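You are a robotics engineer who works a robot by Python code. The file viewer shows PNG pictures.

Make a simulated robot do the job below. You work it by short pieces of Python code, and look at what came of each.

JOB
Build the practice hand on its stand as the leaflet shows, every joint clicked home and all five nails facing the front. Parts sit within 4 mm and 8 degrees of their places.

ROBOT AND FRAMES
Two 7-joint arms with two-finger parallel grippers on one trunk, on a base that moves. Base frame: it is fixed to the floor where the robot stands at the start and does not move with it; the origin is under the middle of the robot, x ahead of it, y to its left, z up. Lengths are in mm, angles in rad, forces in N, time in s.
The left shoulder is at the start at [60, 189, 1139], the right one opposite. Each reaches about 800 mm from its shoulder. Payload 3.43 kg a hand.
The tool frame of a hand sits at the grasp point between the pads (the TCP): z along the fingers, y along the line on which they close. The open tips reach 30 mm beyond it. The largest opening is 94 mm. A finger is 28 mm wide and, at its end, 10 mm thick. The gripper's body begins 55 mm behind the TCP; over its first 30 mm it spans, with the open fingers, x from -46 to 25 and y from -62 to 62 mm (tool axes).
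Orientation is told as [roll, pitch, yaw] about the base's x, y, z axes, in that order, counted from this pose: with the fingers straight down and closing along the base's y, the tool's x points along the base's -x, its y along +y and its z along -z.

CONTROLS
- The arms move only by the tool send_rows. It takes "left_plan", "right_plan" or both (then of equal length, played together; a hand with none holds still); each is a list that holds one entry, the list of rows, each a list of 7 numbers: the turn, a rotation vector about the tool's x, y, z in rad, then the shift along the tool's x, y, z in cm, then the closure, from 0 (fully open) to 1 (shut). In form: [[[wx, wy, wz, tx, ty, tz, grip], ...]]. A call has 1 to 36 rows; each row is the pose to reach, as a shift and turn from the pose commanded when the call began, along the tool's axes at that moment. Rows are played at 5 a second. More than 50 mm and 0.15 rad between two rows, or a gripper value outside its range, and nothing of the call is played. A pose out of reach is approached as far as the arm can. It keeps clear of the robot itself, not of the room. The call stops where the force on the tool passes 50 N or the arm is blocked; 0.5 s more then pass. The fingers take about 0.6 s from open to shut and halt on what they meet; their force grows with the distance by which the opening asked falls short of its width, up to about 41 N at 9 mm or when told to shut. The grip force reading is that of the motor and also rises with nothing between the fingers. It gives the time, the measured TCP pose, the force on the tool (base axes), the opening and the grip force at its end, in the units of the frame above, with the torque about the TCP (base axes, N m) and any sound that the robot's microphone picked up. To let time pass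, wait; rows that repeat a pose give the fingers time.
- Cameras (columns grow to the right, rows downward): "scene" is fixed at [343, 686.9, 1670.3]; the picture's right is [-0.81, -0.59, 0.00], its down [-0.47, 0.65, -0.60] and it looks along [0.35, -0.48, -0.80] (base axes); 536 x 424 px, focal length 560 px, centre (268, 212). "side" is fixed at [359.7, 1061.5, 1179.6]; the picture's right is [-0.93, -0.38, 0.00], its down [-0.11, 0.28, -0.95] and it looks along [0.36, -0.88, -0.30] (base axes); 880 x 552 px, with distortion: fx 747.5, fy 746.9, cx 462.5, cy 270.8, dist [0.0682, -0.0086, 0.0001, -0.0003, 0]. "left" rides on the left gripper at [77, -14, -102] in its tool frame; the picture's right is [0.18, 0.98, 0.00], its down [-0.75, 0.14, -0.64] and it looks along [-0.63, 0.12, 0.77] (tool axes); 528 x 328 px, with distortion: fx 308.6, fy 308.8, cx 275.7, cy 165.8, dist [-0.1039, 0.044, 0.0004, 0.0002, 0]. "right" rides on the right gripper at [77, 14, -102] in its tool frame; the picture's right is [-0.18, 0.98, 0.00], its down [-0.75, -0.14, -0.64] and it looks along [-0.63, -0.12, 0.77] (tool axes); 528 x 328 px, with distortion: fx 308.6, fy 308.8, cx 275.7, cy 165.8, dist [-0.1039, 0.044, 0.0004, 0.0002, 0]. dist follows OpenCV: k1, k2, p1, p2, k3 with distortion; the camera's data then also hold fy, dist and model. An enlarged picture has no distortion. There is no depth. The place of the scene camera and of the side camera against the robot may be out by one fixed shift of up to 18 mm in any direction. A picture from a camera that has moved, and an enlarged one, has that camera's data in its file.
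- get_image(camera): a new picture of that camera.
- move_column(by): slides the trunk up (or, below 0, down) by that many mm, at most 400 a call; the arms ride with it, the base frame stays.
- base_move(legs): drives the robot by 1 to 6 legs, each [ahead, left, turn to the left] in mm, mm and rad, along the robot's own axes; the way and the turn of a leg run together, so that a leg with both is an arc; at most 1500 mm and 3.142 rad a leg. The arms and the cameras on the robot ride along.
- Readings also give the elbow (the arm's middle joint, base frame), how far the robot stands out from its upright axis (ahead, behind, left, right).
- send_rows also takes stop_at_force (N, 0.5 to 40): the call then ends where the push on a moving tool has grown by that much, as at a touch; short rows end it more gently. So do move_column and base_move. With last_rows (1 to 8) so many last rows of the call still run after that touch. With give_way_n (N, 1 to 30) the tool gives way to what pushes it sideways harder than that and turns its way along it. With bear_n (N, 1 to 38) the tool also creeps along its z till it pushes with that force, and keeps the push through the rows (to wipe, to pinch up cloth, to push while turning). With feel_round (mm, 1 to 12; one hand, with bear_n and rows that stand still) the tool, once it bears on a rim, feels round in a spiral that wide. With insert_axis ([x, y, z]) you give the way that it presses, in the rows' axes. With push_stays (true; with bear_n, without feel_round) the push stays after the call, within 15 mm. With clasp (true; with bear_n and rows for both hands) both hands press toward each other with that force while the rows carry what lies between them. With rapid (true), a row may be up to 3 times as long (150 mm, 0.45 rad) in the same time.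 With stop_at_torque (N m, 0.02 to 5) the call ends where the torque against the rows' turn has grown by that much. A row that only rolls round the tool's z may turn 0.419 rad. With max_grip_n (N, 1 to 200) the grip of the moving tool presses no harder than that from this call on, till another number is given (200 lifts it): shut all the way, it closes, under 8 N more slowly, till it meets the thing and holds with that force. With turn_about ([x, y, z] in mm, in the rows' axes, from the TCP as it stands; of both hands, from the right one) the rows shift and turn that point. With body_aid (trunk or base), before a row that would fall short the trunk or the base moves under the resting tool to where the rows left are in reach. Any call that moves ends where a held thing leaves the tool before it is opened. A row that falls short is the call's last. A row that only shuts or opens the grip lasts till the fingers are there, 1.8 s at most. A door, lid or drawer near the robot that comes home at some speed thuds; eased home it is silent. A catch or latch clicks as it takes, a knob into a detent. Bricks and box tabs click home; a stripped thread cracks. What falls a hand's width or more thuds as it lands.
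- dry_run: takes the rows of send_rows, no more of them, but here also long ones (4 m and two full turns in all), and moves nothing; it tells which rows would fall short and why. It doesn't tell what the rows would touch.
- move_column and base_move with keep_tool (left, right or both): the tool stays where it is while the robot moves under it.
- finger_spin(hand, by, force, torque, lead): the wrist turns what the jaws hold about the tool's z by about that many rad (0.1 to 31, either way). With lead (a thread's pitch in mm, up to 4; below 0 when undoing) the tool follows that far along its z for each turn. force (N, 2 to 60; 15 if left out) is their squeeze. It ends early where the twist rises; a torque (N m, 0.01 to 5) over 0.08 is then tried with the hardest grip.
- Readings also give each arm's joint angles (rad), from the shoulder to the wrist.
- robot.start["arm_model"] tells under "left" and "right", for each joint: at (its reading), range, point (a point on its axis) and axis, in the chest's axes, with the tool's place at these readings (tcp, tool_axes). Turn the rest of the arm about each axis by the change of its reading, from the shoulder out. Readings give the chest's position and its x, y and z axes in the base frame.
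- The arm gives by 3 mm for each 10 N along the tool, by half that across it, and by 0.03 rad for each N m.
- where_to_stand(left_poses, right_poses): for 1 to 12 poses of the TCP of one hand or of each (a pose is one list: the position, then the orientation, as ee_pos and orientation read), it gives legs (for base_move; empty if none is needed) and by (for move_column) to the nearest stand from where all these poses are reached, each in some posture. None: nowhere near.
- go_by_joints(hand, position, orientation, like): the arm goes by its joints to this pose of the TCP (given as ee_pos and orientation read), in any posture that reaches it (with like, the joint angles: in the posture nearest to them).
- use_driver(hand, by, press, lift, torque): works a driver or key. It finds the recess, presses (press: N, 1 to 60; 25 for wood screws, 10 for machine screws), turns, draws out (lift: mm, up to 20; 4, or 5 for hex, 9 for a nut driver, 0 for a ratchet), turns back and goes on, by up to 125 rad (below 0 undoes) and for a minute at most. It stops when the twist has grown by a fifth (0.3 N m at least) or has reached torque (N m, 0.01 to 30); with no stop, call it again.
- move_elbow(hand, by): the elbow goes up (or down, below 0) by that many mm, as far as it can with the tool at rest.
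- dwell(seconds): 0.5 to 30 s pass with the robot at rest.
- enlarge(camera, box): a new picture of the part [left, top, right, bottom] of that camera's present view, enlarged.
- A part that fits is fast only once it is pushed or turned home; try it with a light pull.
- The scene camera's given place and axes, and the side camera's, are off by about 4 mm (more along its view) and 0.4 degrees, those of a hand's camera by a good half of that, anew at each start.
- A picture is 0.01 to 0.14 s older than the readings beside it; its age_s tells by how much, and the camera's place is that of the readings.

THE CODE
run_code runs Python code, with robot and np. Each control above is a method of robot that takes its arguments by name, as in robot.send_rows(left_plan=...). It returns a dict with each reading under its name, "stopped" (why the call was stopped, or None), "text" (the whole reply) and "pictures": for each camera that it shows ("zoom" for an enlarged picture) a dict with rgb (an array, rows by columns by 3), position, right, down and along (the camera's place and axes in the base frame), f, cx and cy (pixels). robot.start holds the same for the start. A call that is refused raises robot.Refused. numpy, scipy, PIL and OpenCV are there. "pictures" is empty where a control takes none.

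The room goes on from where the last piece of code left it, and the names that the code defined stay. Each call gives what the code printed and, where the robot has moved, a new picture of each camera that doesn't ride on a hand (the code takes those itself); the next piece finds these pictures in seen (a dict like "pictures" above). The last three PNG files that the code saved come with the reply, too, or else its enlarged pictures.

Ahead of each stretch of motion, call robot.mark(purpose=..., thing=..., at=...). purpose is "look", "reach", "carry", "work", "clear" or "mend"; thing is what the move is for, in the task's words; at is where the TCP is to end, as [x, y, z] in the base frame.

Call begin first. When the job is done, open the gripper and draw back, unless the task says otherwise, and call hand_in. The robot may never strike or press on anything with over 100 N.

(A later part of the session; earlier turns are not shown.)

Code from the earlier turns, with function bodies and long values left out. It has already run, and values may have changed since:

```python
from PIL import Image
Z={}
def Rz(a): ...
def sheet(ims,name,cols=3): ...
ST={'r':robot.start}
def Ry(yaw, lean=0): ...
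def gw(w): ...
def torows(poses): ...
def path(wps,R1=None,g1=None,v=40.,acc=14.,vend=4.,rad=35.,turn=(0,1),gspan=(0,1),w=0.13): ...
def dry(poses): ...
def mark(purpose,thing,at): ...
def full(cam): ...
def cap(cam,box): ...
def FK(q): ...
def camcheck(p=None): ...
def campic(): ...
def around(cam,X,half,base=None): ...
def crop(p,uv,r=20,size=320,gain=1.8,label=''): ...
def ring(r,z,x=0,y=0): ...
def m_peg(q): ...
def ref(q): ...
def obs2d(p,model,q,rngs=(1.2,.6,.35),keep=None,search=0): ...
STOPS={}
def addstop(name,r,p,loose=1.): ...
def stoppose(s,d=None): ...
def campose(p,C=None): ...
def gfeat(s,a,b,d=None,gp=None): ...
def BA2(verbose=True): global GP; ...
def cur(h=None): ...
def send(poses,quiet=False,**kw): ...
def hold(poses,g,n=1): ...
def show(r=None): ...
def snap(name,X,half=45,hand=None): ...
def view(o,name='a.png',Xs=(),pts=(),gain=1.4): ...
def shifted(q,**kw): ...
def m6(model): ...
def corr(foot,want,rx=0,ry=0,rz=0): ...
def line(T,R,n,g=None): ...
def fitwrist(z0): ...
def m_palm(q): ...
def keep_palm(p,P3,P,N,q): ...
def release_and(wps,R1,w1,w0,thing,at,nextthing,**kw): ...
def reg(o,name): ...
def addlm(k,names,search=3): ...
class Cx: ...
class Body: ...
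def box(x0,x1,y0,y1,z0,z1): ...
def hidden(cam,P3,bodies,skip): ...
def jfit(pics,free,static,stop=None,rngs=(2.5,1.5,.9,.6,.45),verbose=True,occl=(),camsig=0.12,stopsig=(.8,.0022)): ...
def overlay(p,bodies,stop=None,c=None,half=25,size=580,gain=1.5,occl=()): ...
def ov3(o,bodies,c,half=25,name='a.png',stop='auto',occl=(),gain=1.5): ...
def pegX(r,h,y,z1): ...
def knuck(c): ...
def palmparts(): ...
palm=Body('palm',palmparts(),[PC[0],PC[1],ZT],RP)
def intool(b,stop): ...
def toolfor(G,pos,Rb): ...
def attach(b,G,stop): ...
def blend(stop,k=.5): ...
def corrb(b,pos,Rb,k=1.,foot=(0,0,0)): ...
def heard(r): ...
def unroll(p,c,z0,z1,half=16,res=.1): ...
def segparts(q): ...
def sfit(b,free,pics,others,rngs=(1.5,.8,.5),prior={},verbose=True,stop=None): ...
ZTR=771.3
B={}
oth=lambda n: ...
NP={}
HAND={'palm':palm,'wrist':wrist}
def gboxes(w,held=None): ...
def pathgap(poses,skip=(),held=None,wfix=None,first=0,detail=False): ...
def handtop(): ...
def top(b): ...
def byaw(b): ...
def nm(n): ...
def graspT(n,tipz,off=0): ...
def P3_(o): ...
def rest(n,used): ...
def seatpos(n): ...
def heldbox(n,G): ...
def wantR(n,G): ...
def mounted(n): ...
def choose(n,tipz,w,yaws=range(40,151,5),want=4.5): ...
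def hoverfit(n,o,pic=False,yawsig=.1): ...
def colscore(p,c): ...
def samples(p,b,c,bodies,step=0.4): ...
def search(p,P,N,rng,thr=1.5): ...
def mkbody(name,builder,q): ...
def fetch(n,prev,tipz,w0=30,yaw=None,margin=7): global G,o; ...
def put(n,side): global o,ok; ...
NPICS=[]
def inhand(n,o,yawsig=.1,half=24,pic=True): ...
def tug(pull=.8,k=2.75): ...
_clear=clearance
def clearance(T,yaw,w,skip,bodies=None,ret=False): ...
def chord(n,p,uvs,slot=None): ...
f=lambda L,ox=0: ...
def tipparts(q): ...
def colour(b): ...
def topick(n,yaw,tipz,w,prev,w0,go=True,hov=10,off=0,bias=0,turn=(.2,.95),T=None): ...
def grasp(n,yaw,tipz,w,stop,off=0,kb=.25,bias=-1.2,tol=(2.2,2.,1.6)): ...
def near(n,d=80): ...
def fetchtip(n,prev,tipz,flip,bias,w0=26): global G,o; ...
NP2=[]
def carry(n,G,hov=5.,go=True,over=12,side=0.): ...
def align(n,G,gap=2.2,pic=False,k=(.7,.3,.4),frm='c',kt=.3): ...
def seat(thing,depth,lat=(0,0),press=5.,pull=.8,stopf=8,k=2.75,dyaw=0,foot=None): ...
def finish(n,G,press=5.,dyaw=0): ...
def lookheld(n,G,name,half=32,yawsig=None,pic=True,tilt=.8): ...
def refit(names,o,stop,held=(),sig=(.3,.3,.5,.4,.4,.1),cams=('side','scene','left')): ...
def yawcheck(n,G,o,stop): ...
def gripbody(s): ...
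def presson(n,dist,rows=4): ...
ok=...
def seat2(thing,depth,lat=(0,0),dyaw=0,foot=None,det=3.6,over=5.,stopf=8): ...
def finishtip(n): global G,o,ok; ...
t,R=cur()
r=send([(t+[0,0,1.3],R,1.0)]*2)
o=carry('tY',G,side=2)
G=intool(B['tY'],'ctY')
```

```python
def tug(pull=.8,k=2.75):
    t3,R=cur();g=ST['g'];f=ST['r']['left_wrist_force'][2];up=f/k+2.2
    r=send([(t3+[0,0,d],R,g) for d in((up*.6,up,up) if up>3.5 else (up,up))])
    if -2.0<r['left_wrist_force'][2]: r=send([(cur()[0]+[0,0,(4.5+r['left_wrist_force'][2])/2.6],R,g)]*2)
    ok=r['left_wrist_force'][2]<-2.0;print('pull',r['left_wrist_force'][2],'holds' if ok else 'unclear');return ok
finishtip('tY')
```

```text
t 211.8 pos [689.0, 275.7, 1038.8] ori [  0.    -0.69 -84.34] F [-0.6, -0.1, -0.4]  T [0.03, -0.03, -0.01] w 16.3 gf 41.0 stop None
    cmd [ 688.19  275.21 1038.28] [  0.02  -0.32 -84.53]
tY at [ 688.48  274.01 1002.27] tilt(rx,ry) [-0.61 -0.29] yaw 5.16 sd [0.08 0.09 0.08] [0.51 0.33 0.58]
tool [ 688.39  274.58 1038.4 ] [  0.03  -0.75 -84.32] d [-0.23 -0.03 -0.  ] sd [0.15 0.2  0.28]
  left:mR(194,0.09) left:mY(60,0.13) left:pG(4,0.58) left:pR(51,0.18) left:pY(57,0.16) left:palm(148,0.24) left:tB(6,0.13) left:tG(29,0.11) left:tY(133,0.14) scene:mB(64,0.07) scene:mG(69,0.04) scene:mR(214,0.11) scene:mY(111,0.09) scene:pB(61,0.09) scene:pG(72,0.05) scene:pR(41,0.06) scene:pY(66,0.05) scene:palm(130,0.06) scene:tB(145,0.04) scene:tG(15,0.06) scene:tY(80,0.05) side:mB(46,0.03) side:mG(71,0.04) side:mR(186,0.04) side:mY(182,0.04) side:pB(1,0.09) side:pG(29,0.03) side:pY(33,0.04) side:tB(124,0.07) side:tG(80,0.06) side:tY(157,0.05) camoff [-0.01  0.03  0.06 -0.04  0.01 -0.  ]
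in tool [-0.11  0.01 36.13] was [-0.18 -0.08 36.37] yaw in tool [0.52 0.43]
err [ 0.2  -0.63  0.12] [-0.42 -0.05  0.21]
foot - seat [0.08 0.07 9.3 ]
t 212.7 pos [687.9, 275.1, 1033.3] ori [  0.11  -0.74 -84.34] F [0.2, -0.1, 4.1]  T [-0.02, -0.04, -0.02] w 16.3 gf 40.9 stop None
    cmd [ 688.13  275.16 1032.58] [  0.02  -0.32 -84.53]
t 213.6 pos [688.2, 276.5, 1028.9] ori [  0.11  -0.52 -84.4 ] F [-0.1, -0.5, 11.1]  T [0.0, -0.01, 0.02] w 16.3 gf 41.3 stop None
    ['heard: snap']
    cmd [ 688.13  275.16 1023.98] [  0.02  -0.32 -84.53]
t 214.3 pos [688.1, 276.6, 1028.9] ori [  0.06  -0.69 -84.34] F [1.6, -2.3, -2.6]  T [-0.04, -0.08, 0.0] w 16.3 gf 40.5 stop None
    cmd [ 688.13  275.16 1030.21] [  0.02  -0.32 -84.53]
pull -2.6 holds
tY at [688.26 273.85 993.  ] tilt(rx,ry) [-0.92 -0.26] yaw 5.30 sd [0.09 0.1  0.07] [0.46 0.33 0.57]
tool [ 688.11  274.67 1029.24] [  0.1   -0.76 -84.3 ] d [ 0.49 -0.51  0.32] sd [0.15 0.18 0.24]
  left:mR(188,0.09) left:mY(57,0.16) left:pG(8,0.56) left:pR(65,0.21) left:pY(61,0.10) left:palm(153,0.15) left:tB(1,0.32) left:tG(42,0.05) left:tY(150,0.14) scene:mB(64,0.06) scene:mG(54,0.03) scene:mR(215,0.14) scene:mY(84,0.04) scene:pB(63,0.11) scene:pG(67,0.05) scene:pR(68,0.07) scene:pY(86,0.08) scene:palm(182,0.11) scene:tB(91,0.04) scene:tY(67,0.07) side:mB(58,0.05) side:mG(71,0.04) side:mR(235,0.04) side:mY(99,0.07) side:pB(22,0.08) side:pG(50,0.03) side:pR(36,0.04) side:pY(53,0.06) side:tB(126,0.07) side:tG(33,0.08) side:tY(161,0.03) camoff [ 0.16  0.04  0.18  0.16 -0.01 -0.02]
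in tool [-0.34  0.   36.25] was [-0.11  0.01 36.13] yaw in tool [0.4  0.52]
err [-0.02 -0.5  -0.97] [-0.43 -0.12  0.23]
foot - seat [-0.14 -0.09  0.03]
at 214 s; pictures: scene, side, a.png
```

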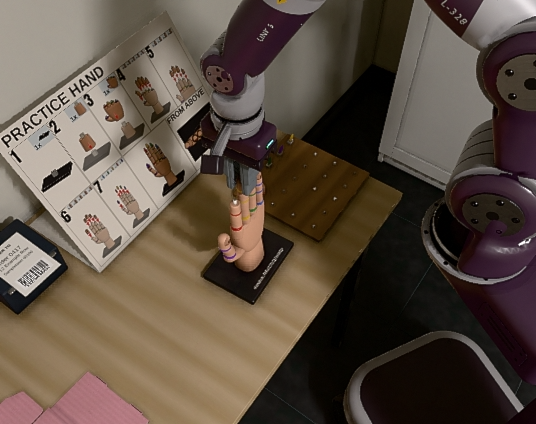

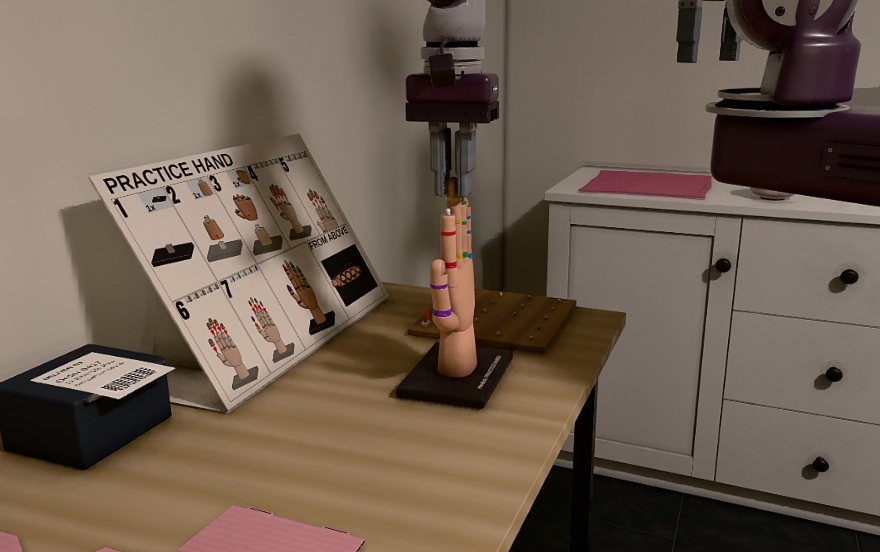

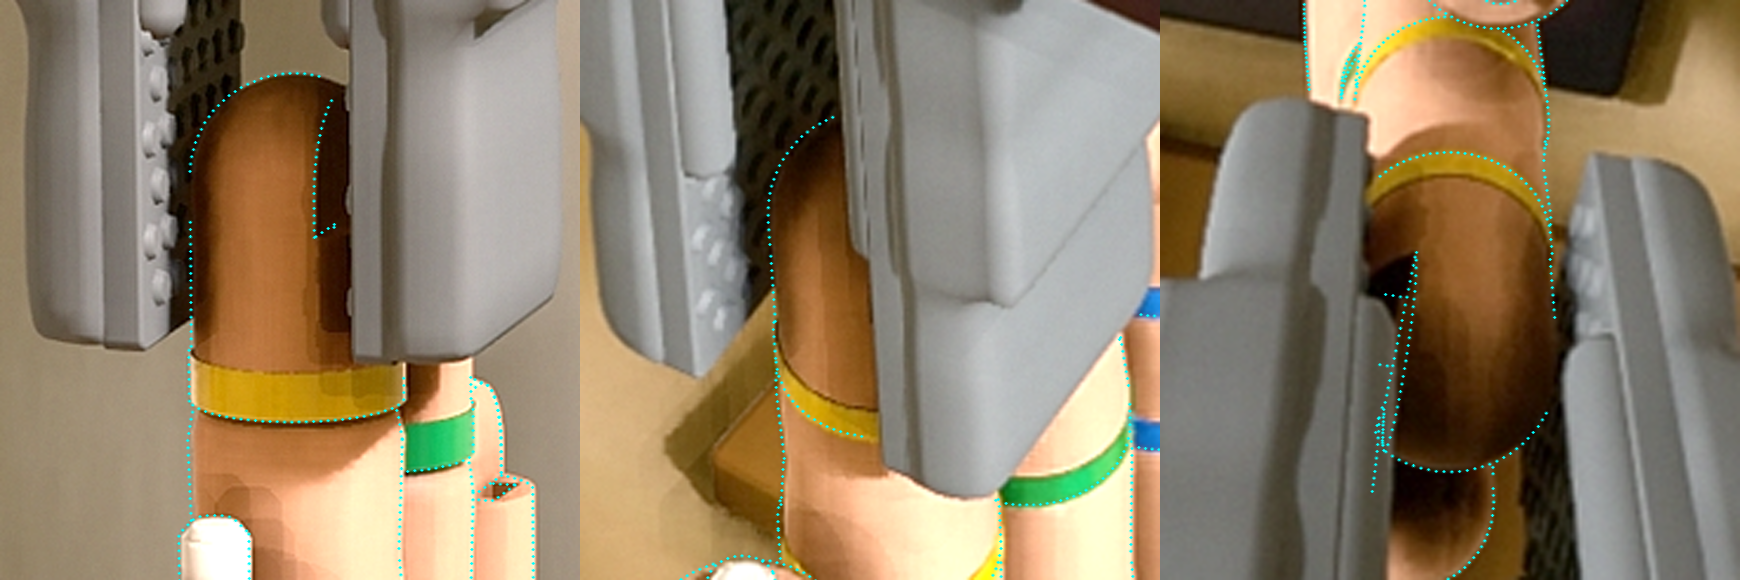

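```python
print(NP); print([ (type(p), p.get('stop'), p['cam']) if isinstance(p,dict) else type(p) for p in NPICS],[ (p.get('stop'), p['cam']) for p in NP2])
NS={}
for n in ['nR','nB','nG','nP','nY']:
    X=np.array(NP[n])-[0,0,14]
    NS[n]=(around('side',X,20),around('scene',X,20))
sheet([crop(NS[n][0],np.array(NP[n])-[0,0,14],20) if False else Image.fromarray(NS[n][0]['rgb']) for n in ['nR']],'a.png') if False else None
```

```text
{'nR': array([791.13, 133.96, 800.09]), 'nB': array([792.58,  93.6 , 800.23]), 'nG': array([793.68,  52.31, 800.04]), 'nP': array([794.59,  11.15, 800.25]), 'nY': array([795.79, -29.39, 800.46])}
[(<class 'dict'>, 'gpB', 'left'), (<class 'dict'>, 'gpB', 'left'), (<class 'dict'>, 'gpB', 'left'), (<class 'dict'>, 'gmB', 'left'), (<class 'dict'>, 'gmB', 'left')] [('gtP', 'left'), ('gtP', 'left'), ('gtP', 'left')]
at 214 s; pictures: 629_zoom.png, 630_zoom.png, 631_zoom.png
```

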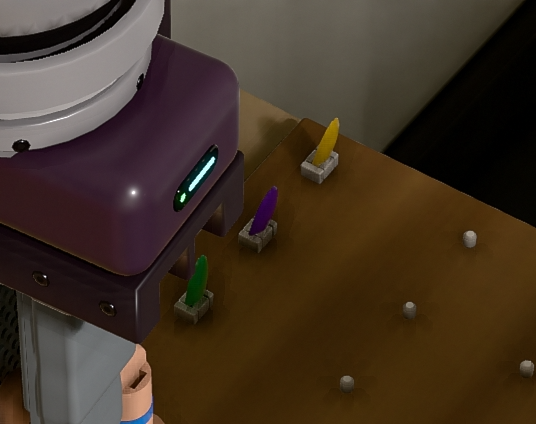

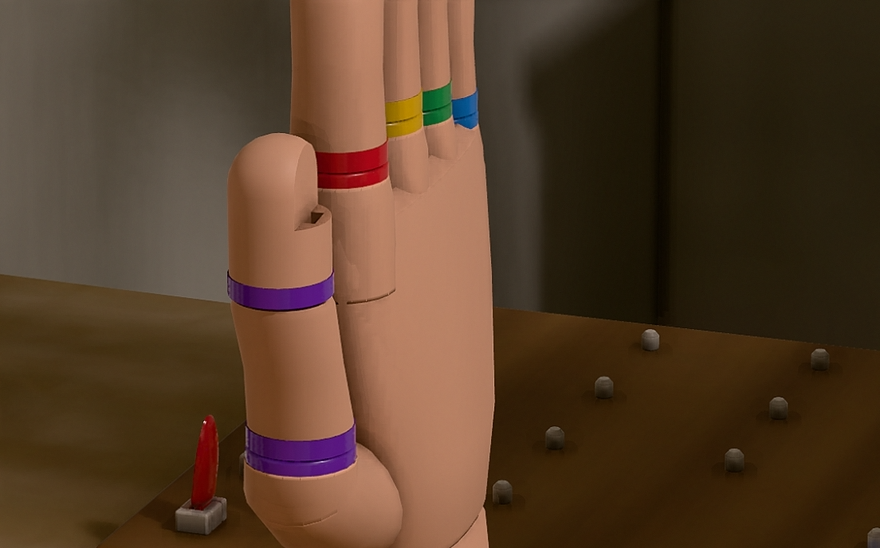

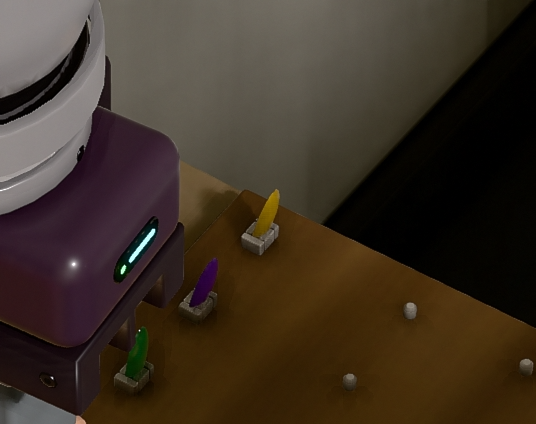

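```python
ims=[]
names=['nR','nB','nG','nP','nY']
for k in ['side_trayL','scene_tray']:
    for n in names:
        ims.append(overlay(Z[k],[],None,NP[n]-[0,0,14],19,size=390,gain=2.2))
for n in names:
    p=NS[n][0] if n=='nR' else NS[n][1]
    ims.append(overlay(p,[],None,NP[n]-[0,0,14],19,size=390,gain=2.2))
sheet(ims,'a.png',5)
ims=[overlay(p,[],None,NP[n]-[0,0,14],20,size=480,gain=2.2) for p,n in zip(NPICS+NP2,['nR','nB','nG','nR','nB','nY','nP','nG'])]
sheet(ims,'b.png',4)
```

```text
at 214 s; pictures: a.png, b.png
```

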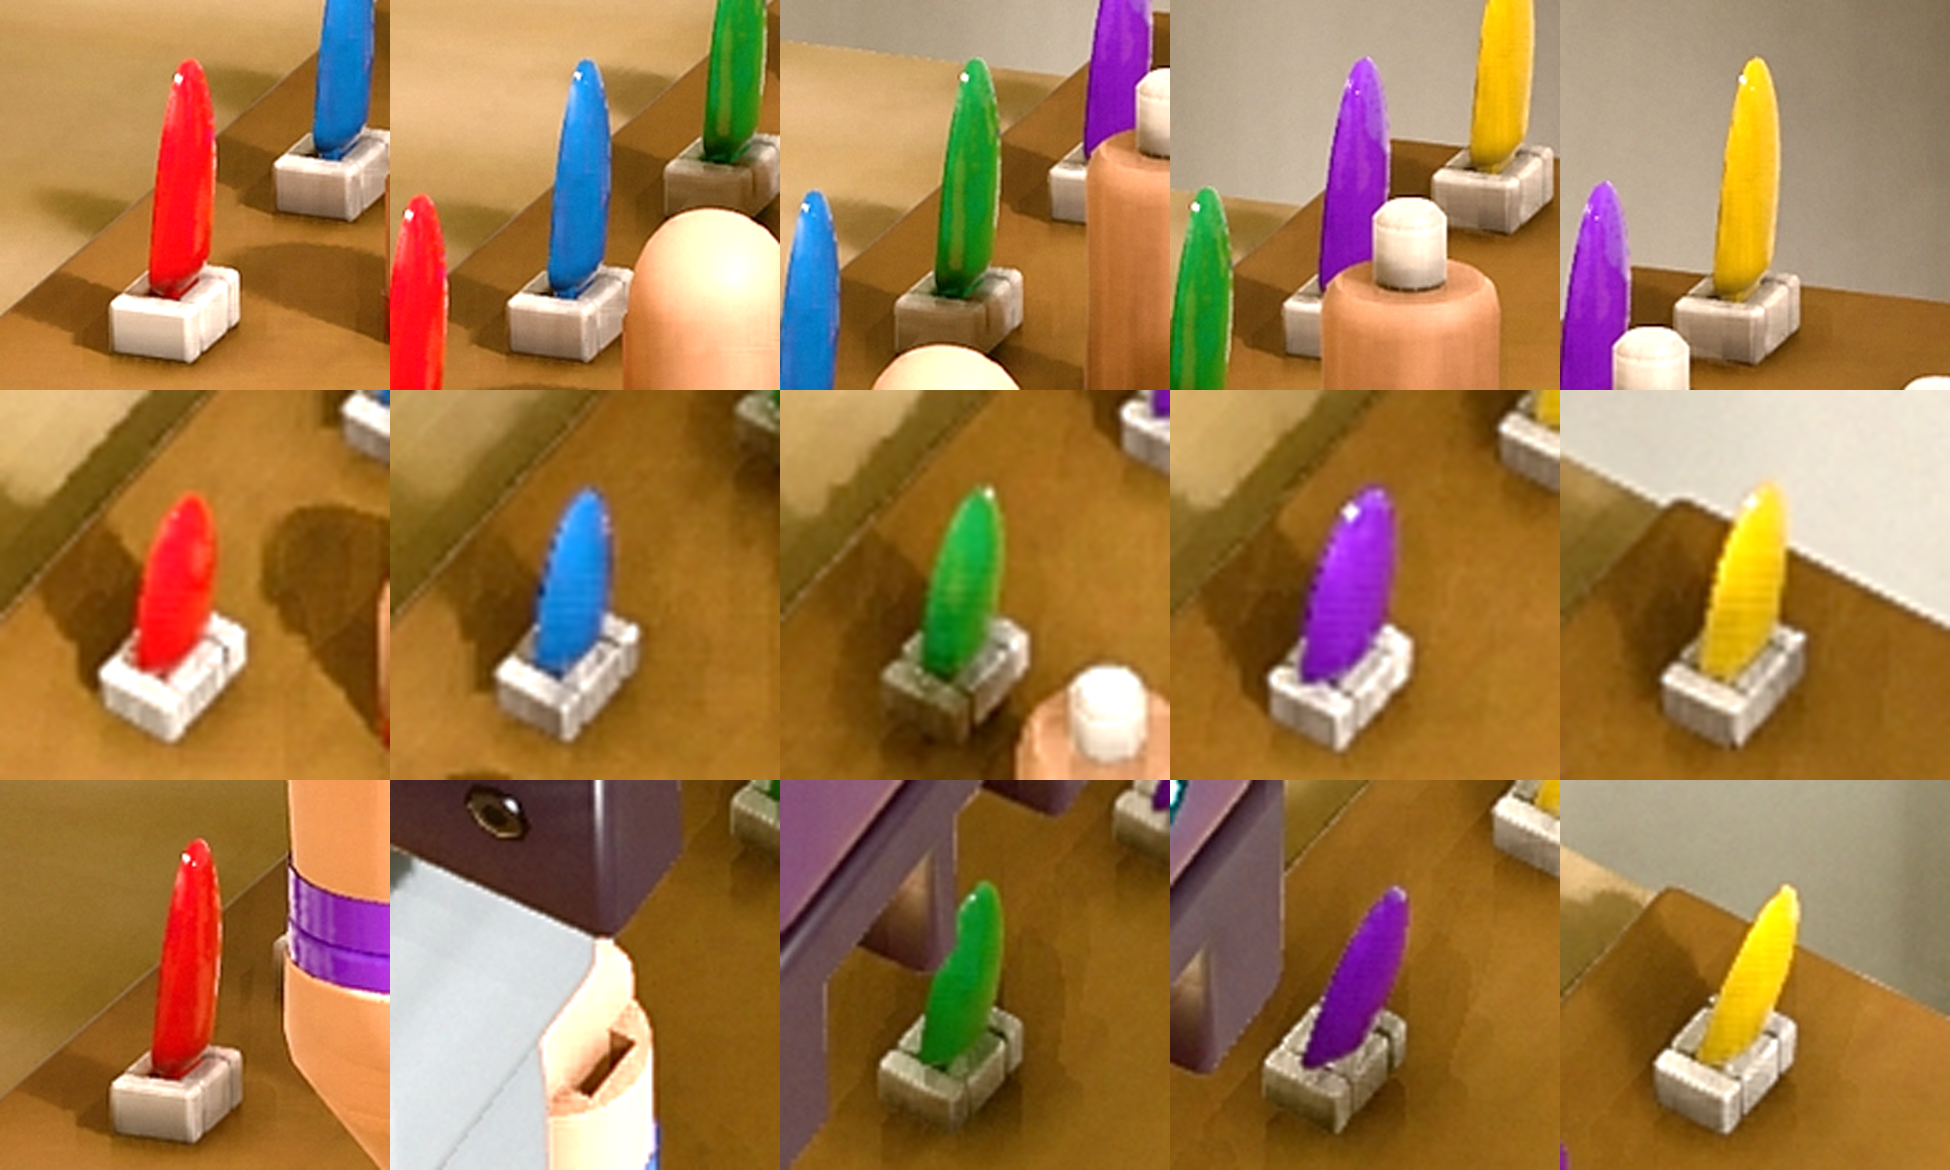

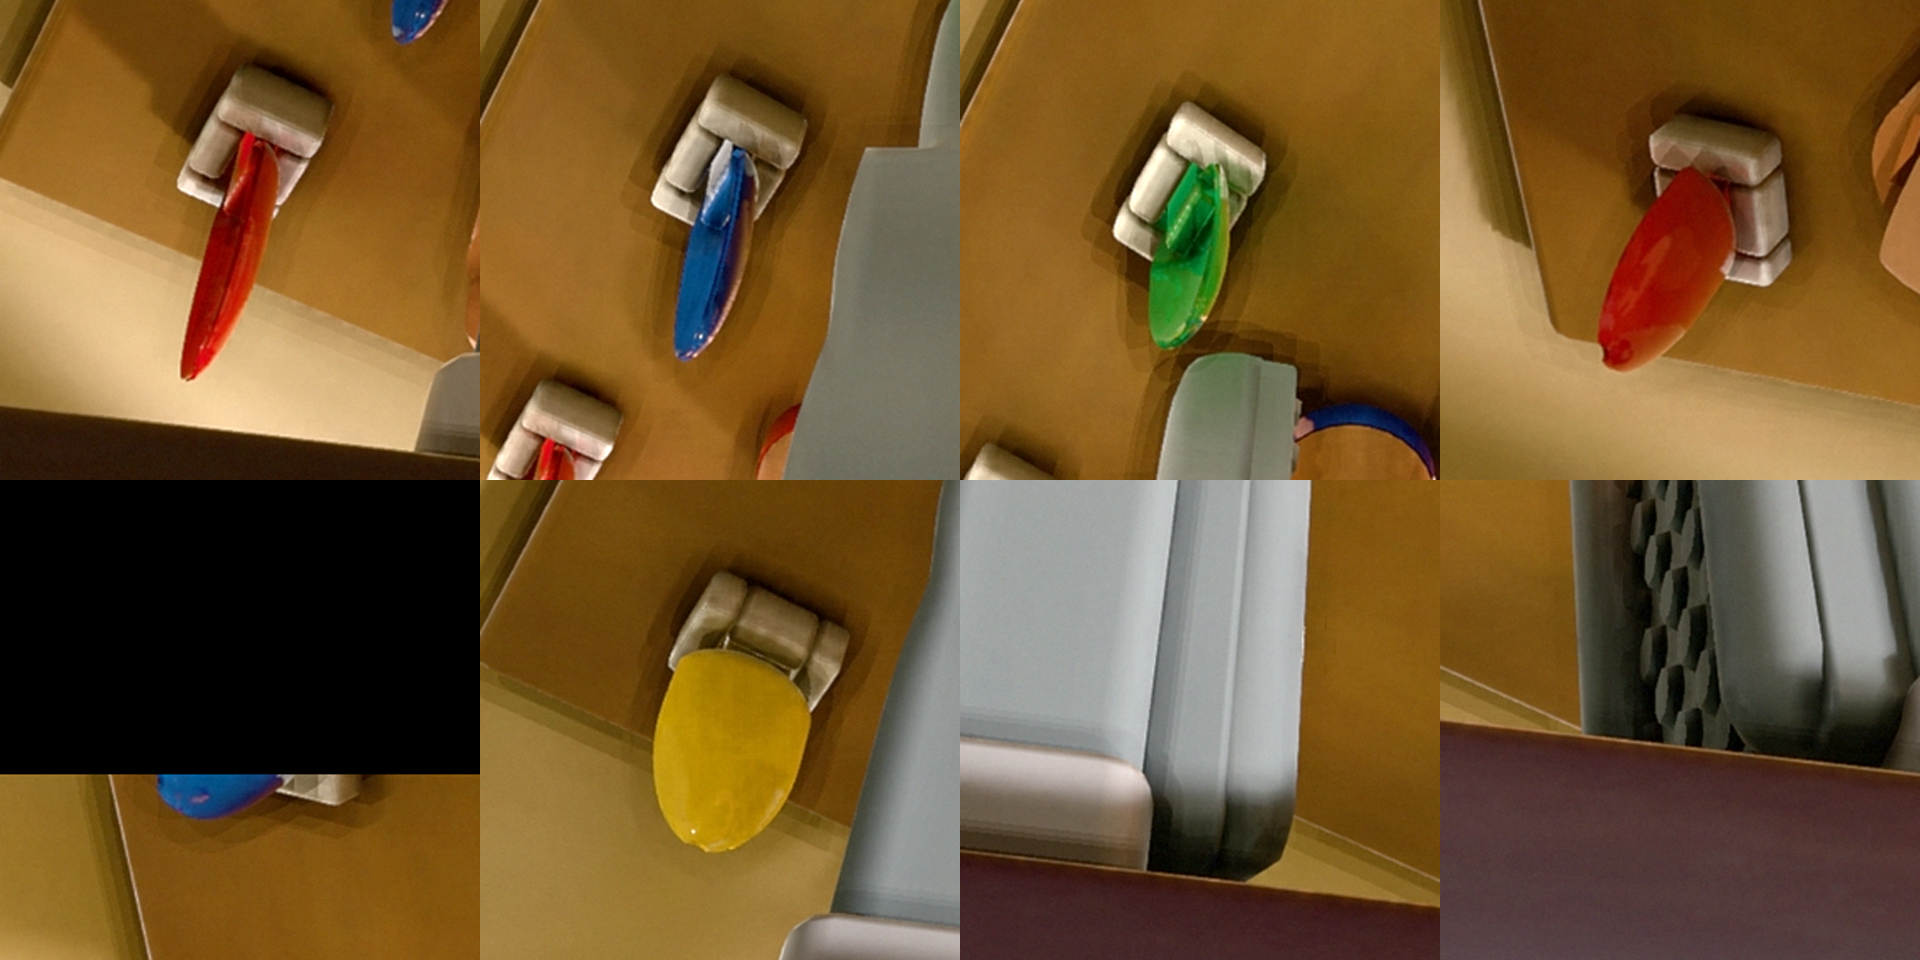

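```python
ims=[overlay(p,[],None,NP[n]-[0,0,15],14,size=950,gain=2.4) for p,n in zip(NPICS[:3]+NP2[:1],['nR','nB','nG','nY'])]
sheet(ims,'a.png',2)
for p,n in zip(NPICS+NP2[:1],['nR','nB','nG','nR','nB','nY']):
    t,R=campose(p);print(n,t-NP[n],p['f'],p['rgb'].shape)
```

```text
nR [  19.42 -127.42  106.48] 1191.1 (328, 528, 3)
nB [ 17.97 -87.06 106.34] 1047.1 (328, 528, 3)
nG [ 16.87 -45.77 106.53] 865.4 (328, 528, 3)
nR [-59.63 -74.99 107.14] 874.3 (328, 528, 3)
nB [-61.08 -34.63 107.  ] 711.8 (328, 528, 3)
nY [-114.76  -22.32  106.64] 1147.4 (328, 528, 3)
at 214 s; pictures: a.png
```

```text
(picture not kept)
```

```python
def nailparts(q):
    L,W=q['L'],q['W'];zs=np.r_[0,.7,1.5,3,np.linspace(5,L,18)[:-1],L-.5,L-.15,L];zs=np.sort(zs);X=[]
    for z in zs:
        w=W*(q['w0']+(1-q['w0'])*np.sin(min(z/3.,1)*np.pi/2))
        u=np.clip((z-q['z2'])/(L-q['z2']),0,1);w*=max(1-u**q['pw'],0)**.5+1e-3
        for v in np.linspace(-1,1,13):
            xf=-q['xf']+q['sag']*(v*w/W)**2+q['bend']*(z/L)**2
            X.append([xf,v*w,z])
            if abs(v)==1: X.append([xf+q['th'],v*w,z])
    X=np.array(X);Tb=box(-q['tt'],q['tt'],-q['tw'],q['tw'],-q['tl'],q['tu'])
    sh=lambda A:A+np.outer(A[:,2]+3,[q.get('lx',0)/25,q.get('ly',0)/25,0])
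    return [(sh(X),True,None,1.),(sh(Tb),q.get('tabuse',False),None,1.)]
def holder(x,y): return Body('hold',[Cx(box(-4.5,4.5,-6.5,6.5,0,5.3),True)],[x,y,ZTR],Rz(np.radians(1.5)))
Q0=dict(yaw=1.5,L=23,W=5.8,w0=.75,z2=8,pw=2.,xf=1.6,sag=1.5,bend=.5,th=.7,tt=1.,tw=3.,tl=5.5,tu=3.,lx=0,ly=0,z=777.3)
NB={}
NPI={'nR':[NPICS[0],NPICS[3]],'nB':[NPICS[1]],'nG':[NPICS[2]],'nP':[],'nY':[NP2[0]]}
ims=[]
for n in ['nR','nB','nG']:
    q=dict(Q0,x=NP[n][0]+1.2,y=NP[n][1]);b=mkbody(n,nailparts,q);pics=[Z['side_trayL'],Z['scene_tray']]+NPI[n][:1]
    b=sfit(b,['x','y','yaw','lx','ly','W'],pics,[],rngs=(2,1.2))
    b=sfit(b,['x','y','z','yaw','lx','ly','W','L','z2','pw','sag','bend','th','w0'],pics,[],rngs=(1.2,.8,.6,.4),prior=dict(pw=.7,w0=.15,th=.3,z=.7,sag=1,bend=1))
    NB[n]=b;ims+=[overlay(p,[b],None,b.W([0,0,10]),16,size=600,gain=2.) for p in pics]
sheet(ims,'a.png',3)
```

```text
nR {'x': 793.86, 'y': 131.98, 'yaw': 9.67, 'lx': -1.91, 'ly': 2.77, 'W': 10.05} n 282 med 0.145
nR {'x': 794.86, 'y': 130.8, 'z': 775.65, 'yaw': 9.32, 'lx': -3.26, 'ly': 6.72, 'W': 9.51, 'L': 25.27, 'z2': 5.78, 'pw': 1.84, 'sag': 1.0, 'bend': 1.19, 'th': 1.0, 'w0': 0.47} n 298 med 0.04
nB {'x': 793.38, 'y': 94.79, 'yaw': -2.2, 'lx': -1.4, 'ly': -0.57, 'W': 5.37} n 283 med 0.233
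nB {'x': 794.39, 'y': 95.25, 'z': 776.66, 'yaw': 2.63, 'lx': -2.73, 'ly': -0.09, 'W': 5.12, 'L': 23.1, 'z2': 11.99, 'pw': 0.94, 'sag': -0.06, 'bend': 0.82, 'th': 1.99, 'w0': 0.43} n 274 med 0.062
nG {'x': 794.68, 'y': 53.66, 'yaw': -1.85, 'lx': -1.44, 'ly': -0.72, 'W': 5.76} n 268 med 0.182
nG {'x': 795.77, 'y': 53.78, 'z': 777.12, 'yaw': -10.82, 'lx': -8.76, 'ly': 0.13, 'W': 4.43, 'L': 23.49, 'z2': 13.69, 'pw': 1.21, 'sag': 1.96, 'bend': 7.67, 'th': 0.59, 'w0': 0.87} n 264 med 0.067
at 214 s; pictures: a.png
```

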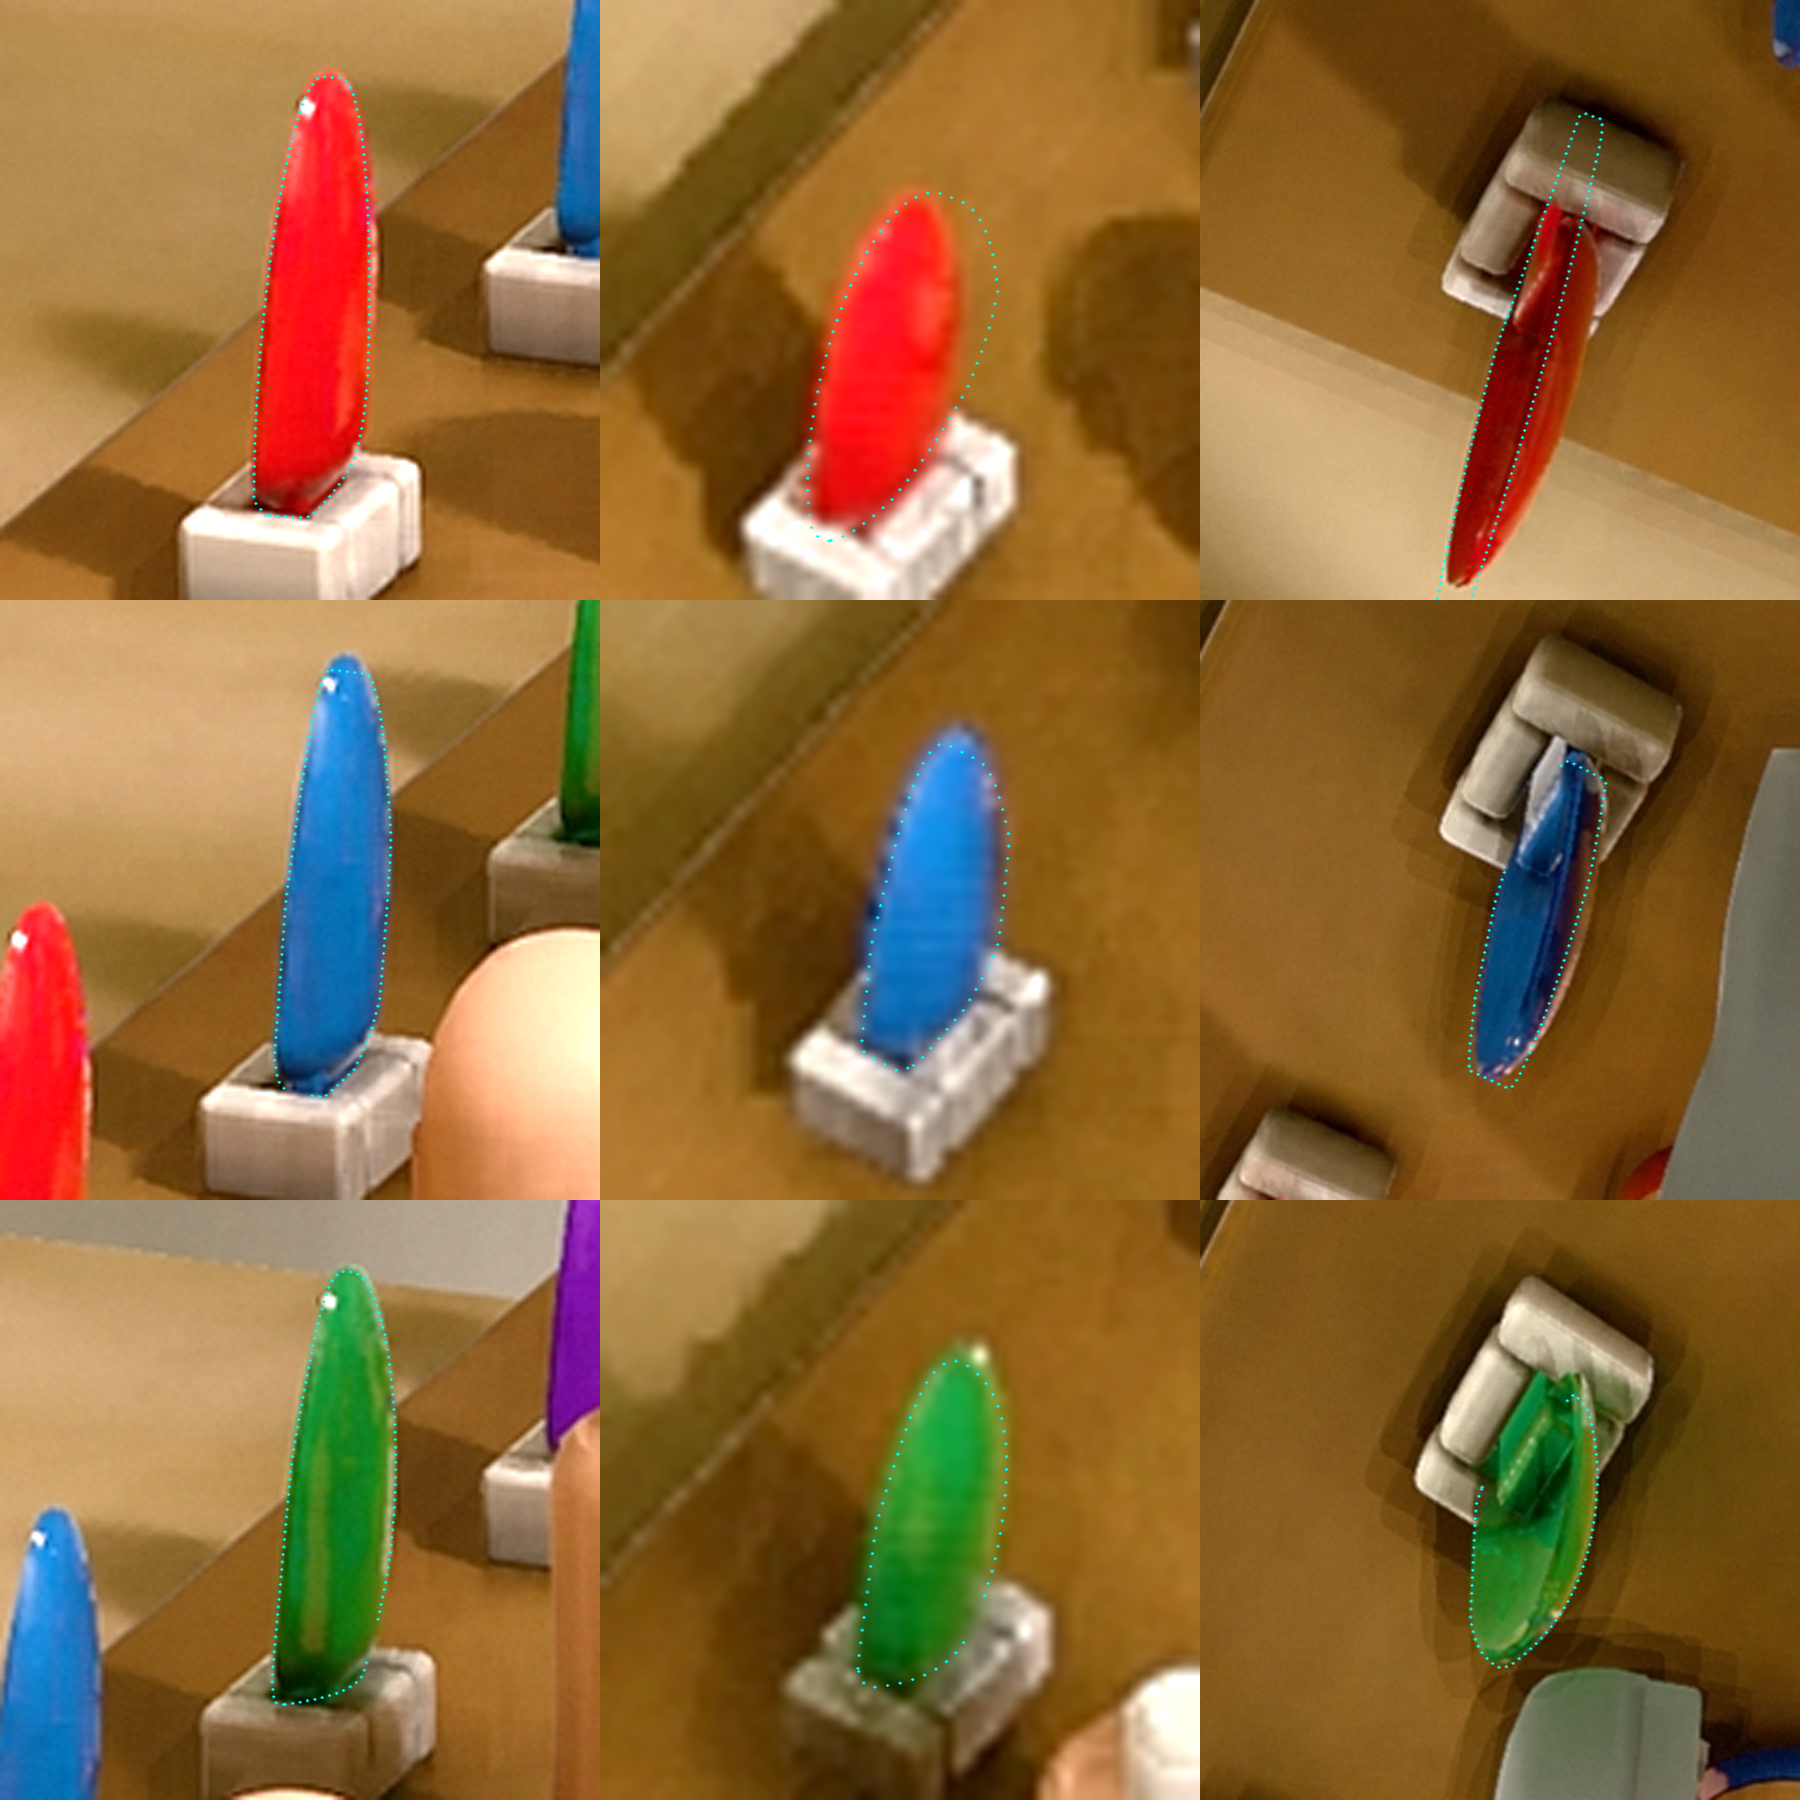

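```python
print(B['nR'].t,B['nR'].parts[0].X.min(0),B['nR'].parts[0].X.max(0),list(B))
n='tR';w=2*B[n].q['rb']+7;print(w)
for yw in(byaw(B[n])-90,byaw(B[n])-270):
  for bias in(-1.5,-3,-5,3,5):
    T=graspT(n,6.5,0)-Ry(yw)[:,0]*bias;print(round(yw),bias,clearance(T,yw,w,[n]))
```

```text
[791.13 133.96 771.3 ] [-2. -6.  0.] [ 3.    6.   28.79] ['tR', 'tY', 'nR', 'nB', 'nG', 'nP', 'nY']
23.914186138252266
71 -1.5 (-0.6, 'nR')
71 -3 (0.9, 'nR')
71 -5 (2.3, 'nB')
71 3 (-3.3, 'nR')
71 5 (-3.3, 'nR')
-109 -1.5 (-3.3, 'nR')
-109 -3 (-3.3, 'nR')
-109 -5 (-3.3, 'nR')
-109 3 (0.9, 'nR')
-109 5 (2.3, 'nB')
at 214 s; pictures: none, as the robot has not moved
```

```python
for k in ['nR','nB','nG','nP','nY']:
    q=dict(Q0,x=NP[k][0]+2.0,y=NP[k][1]+.3,lx=-2.5 if k in('nR','nB','nG') else -4);B[k]=mkbody(k,nailparts,q)
    for c in B[k].parts: c.use=False
Yb=B['tY'];f,_=seatpos('tY');Yh=Body('tY',Yb.parts,f,Rz(np.radians(5.2)));fR,_=seatpos('tR')
for d in(0,-6,-10,-14,-18):
  s=''
  for bias in(-3,-4,-5,-6):
    yw=byaw(B[n])-90+d;T=graspT(n,6.5,0)-Ry(yw)[:,0]*bias
    y2=5.2-90+d;T2=fR+[0,0,36.5]-Ry(y2)[:,0]*bias
    s+=f" | {bias} {clearance(T,yw,23.5,[n,'tY'])} {_clear(T2,y2,16,[],{'tY':Yh,'mY':HAND['mY']})[0]}"
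  print(d,s)
```

```text
0  | -3 (2.2, 'nR') 4.3 | -4 (3.2, 'nR') 5.0 | -5 (4.1, 'nB') 5.9 | -6 (4.1, 'nB') 6.8
-6  | -3 (4.4, 'nR') 2.8 | -4 (5.4, 'nR') 3.8 | -5 (5.7, 'nB') 4.7 | -6 (5.7, 'nB') 5.6
-10  | -3 (5.8, 'nR') 2.0 | -4 (6.6, 'nB') 3.0 | -5 (6.6, 'nB') 3.9 | -6 (6.6, 'nB') 4.8
-14  | -3 (7.1, 'nR') 1.3 | -4 (7.3, 'nB') 2.2 | -5 (7.3, 'nB') 3.1 | -6 (7.3, 'nB') 4.1
-18  | -3 (7.8, 'nB') 0.5 | -4 (7.8, 'nB') 1.5 | -5 (7.8, 'nB') 2.5 | -6 (7.8, 'nB') 3.5
at 214 s; pictures: none, as the robot has not moved
```

```python
mounted('tY');n='tR';w=23.5;yw=byaw(B[n])-94
o=topick(n,yw,6.5,w,nm('tY'),25,bias=-4.5)
hoverfit(n,o,yawsig=3)
NH={}
for k in ['nR','nB','nG','nP']:
    NH[k]=around('left',NP[k]-[0,0,13],18,o['full']);NH[k]['stop']='ktR'
ov3(o,[B[n],B['nR']],B[n].W([8,0,14]),30,'b.png',gain=2.2)
sheet([overlay(NH[k],[],None,NP[k]-[0,0,14],17,size=480,gain=2.3) for k in NH],'a.png',4)
```

```text
gaps 3.7tY 3.9tY 13.3tY 22.1tY 31.1tG 37.0tG 44.4tG 49.5tG 47.9tB 44.7tB 43.9tB 45.9tB 47.3tB 45.1tG 43.3tB 40.5tB 40.0tB 42.6tB 46.2tB 48.6tB 49.8nR 29.0nR 16.3nR 11.2nR
24 rows, gap 3.7
t 214.9 pos [685.8, 274.3, 1030.9] ori [ -0.06  -0.69 -84.34] F [-0.6, -0.1, 0.3] [0.11, -0.56, -1.38] T [-0.02, -0.02, -0.01] w 25.6 gf 0.1 stop None
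    cmd [ 688.12  274.92 1030.48] [  0.02  -0.32 -84.53]
t 220.1 pos [765.8, 117.9, 836.8] ori [ 0.23  0.06 67.49] F [-0.2, 0.3, -0.5]  T [-0.02, -0.03, -0.04] w 24.2 gf 0.0 stop None
    cmd [765.36 118.4  837.51] [ 0.    0.   67.41]
tR at [767.2  121.66 771.34] tilt(rx,ry) [0. 0.] yaw 162.46 sd [0.11 0.16 0.05] [0.05 0.05 0.8 ]
tool [766.78 117.55 836.35] [ 0.17  0.02 67.55] d [ 0.47 -0.39 -0.32] sd [0.19 0.25 0.36]
  left:pegs(82,0.19) left:tR(216,0.07) scene:pegs(194,0.16) scene:tR(31,0.16) side:pegs(266,0.14) camoff [-0.06 -0.05  0.01 -0.11  0.02  0.01]
moved [ 0.12 -0.89 -0.01]
at 220 s; pictures: scene, side, b.png, a.png
```

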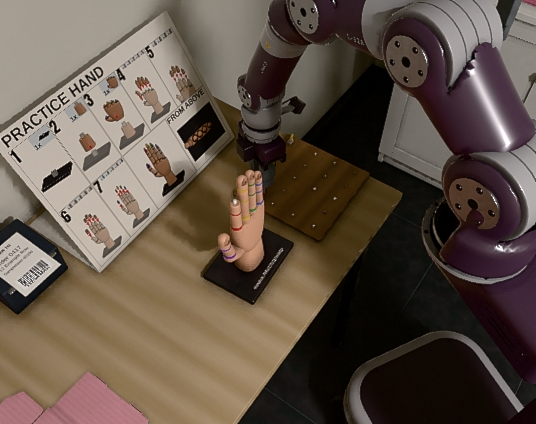

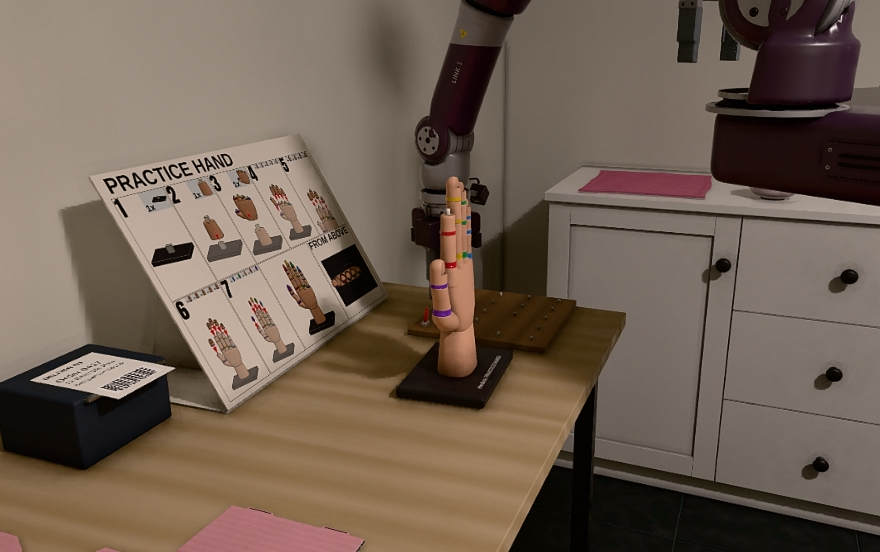

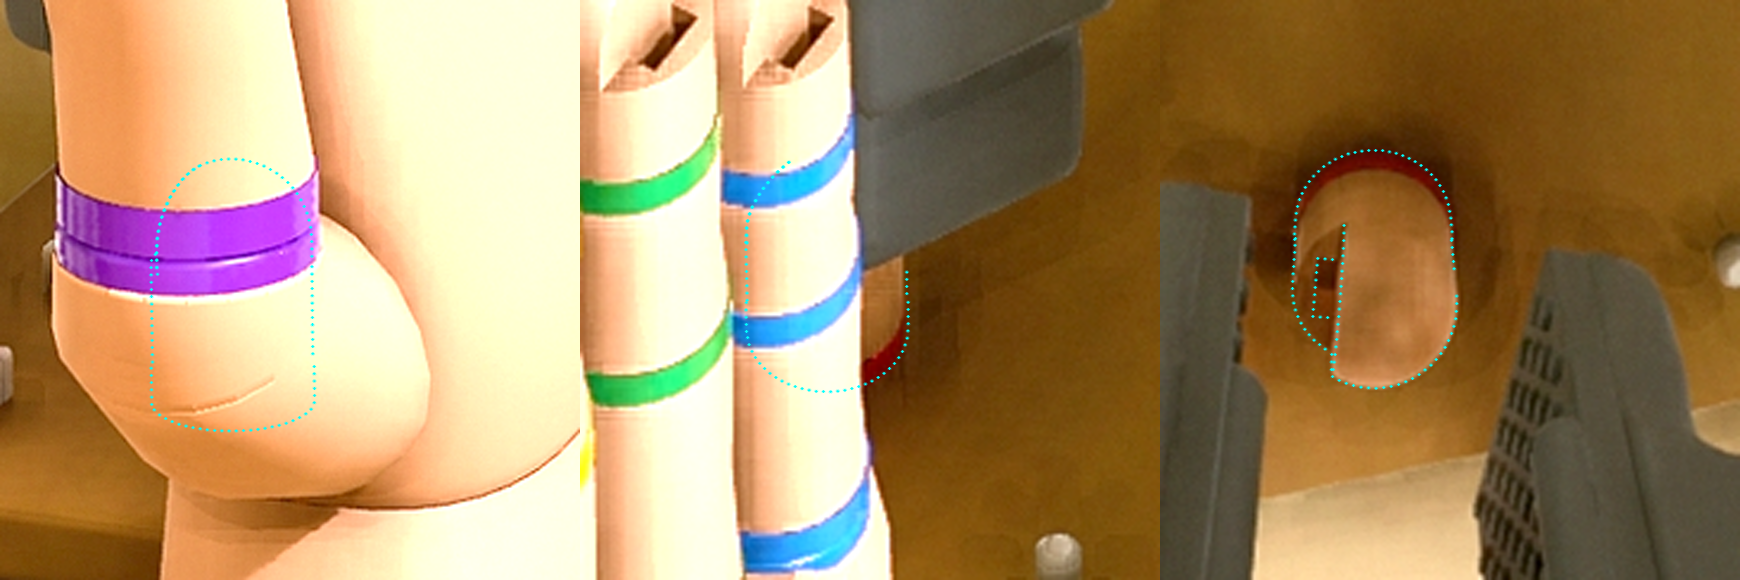

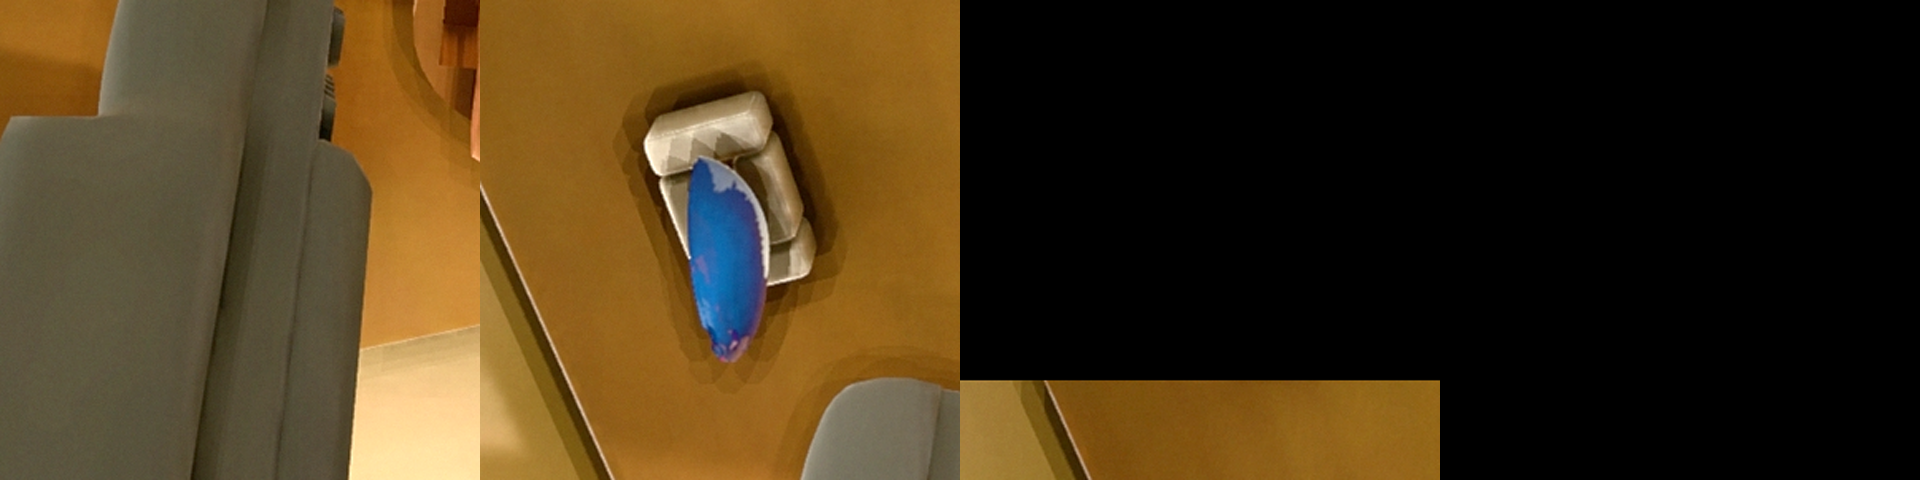

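```python
yw=byaw(B[n])-94.5
o=grasp(n,yw,6.5,w,'k'+n,bias=-4.5);G=inhand(n,o,yawsig=2,half=20);blend('g'+n,.3)
print('tip yaw in tool',np.degrees(np.arctan2(G[1][1,1],G[1][0,1])))
p=around('side',NP['nR']-[0,0,13],20);sheet([overlay(p,[B['nR']],None,NP['nR']-[0,0,8],26,gain=2.3)],'b.png')
```

```text
err [ 1.42 -0.85 -1.16] [0.05 0.17 0.14]
clear (4.6, 'nB')
t 221.4 pos [765.1, 116.7, 809.2] ori [-0.17  0.34 68.01] F [0.2, -0.5, -0.5]  T [0.03, 0.04, -0.02] w 24.2 gf 0.1 stop None
    cmd [765.52 117.49 807.84] [ 0.    0.   67.96]
at grasp, tool off by [ 0.96 -0.66 -1.22]
t 222.0 pos [765.4, 116.5, 809.4] ori [-0.11  0.34 68.01] F [-0.4, 0.3, -0.8] [0.0, 0.08, 0.15] T [0.01, 0.0, 0.0] w 15.4 gf 41.0 stop None
    cmd [765.52 117.49 807.84] [ 0.    0.   67.96]
tR at [767.71 121.55 771.35] tilt(rx,ry) [-0.72 -0.95] yaw 164.62 sd [0.22 0.24 0.29] [0.86 0.48 0.84]
tool [765.86 116.81 809.68] [-0.03  0.27 67.96] d [-0.18  0.03  0.1 ] sd [0.19 0.35 0.52]
  left:pegs(59,0.07) left:tR(114,0.08) scene:pegs(186,0.18) side:pegs(269,0.14) camoff [-0.07 -0.11  0.   -0.07 -0.   -0.  ]
in tool [-5.28  0.08 38.31] tilt [-0.04  1.12]
err [ 0.34 -0.68  1.84] [-0.26  0.07 -0.  ]
tip yaw in tool -6.644105799090066
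at 222 s; pictures: scene, side, a.png, b.png
```

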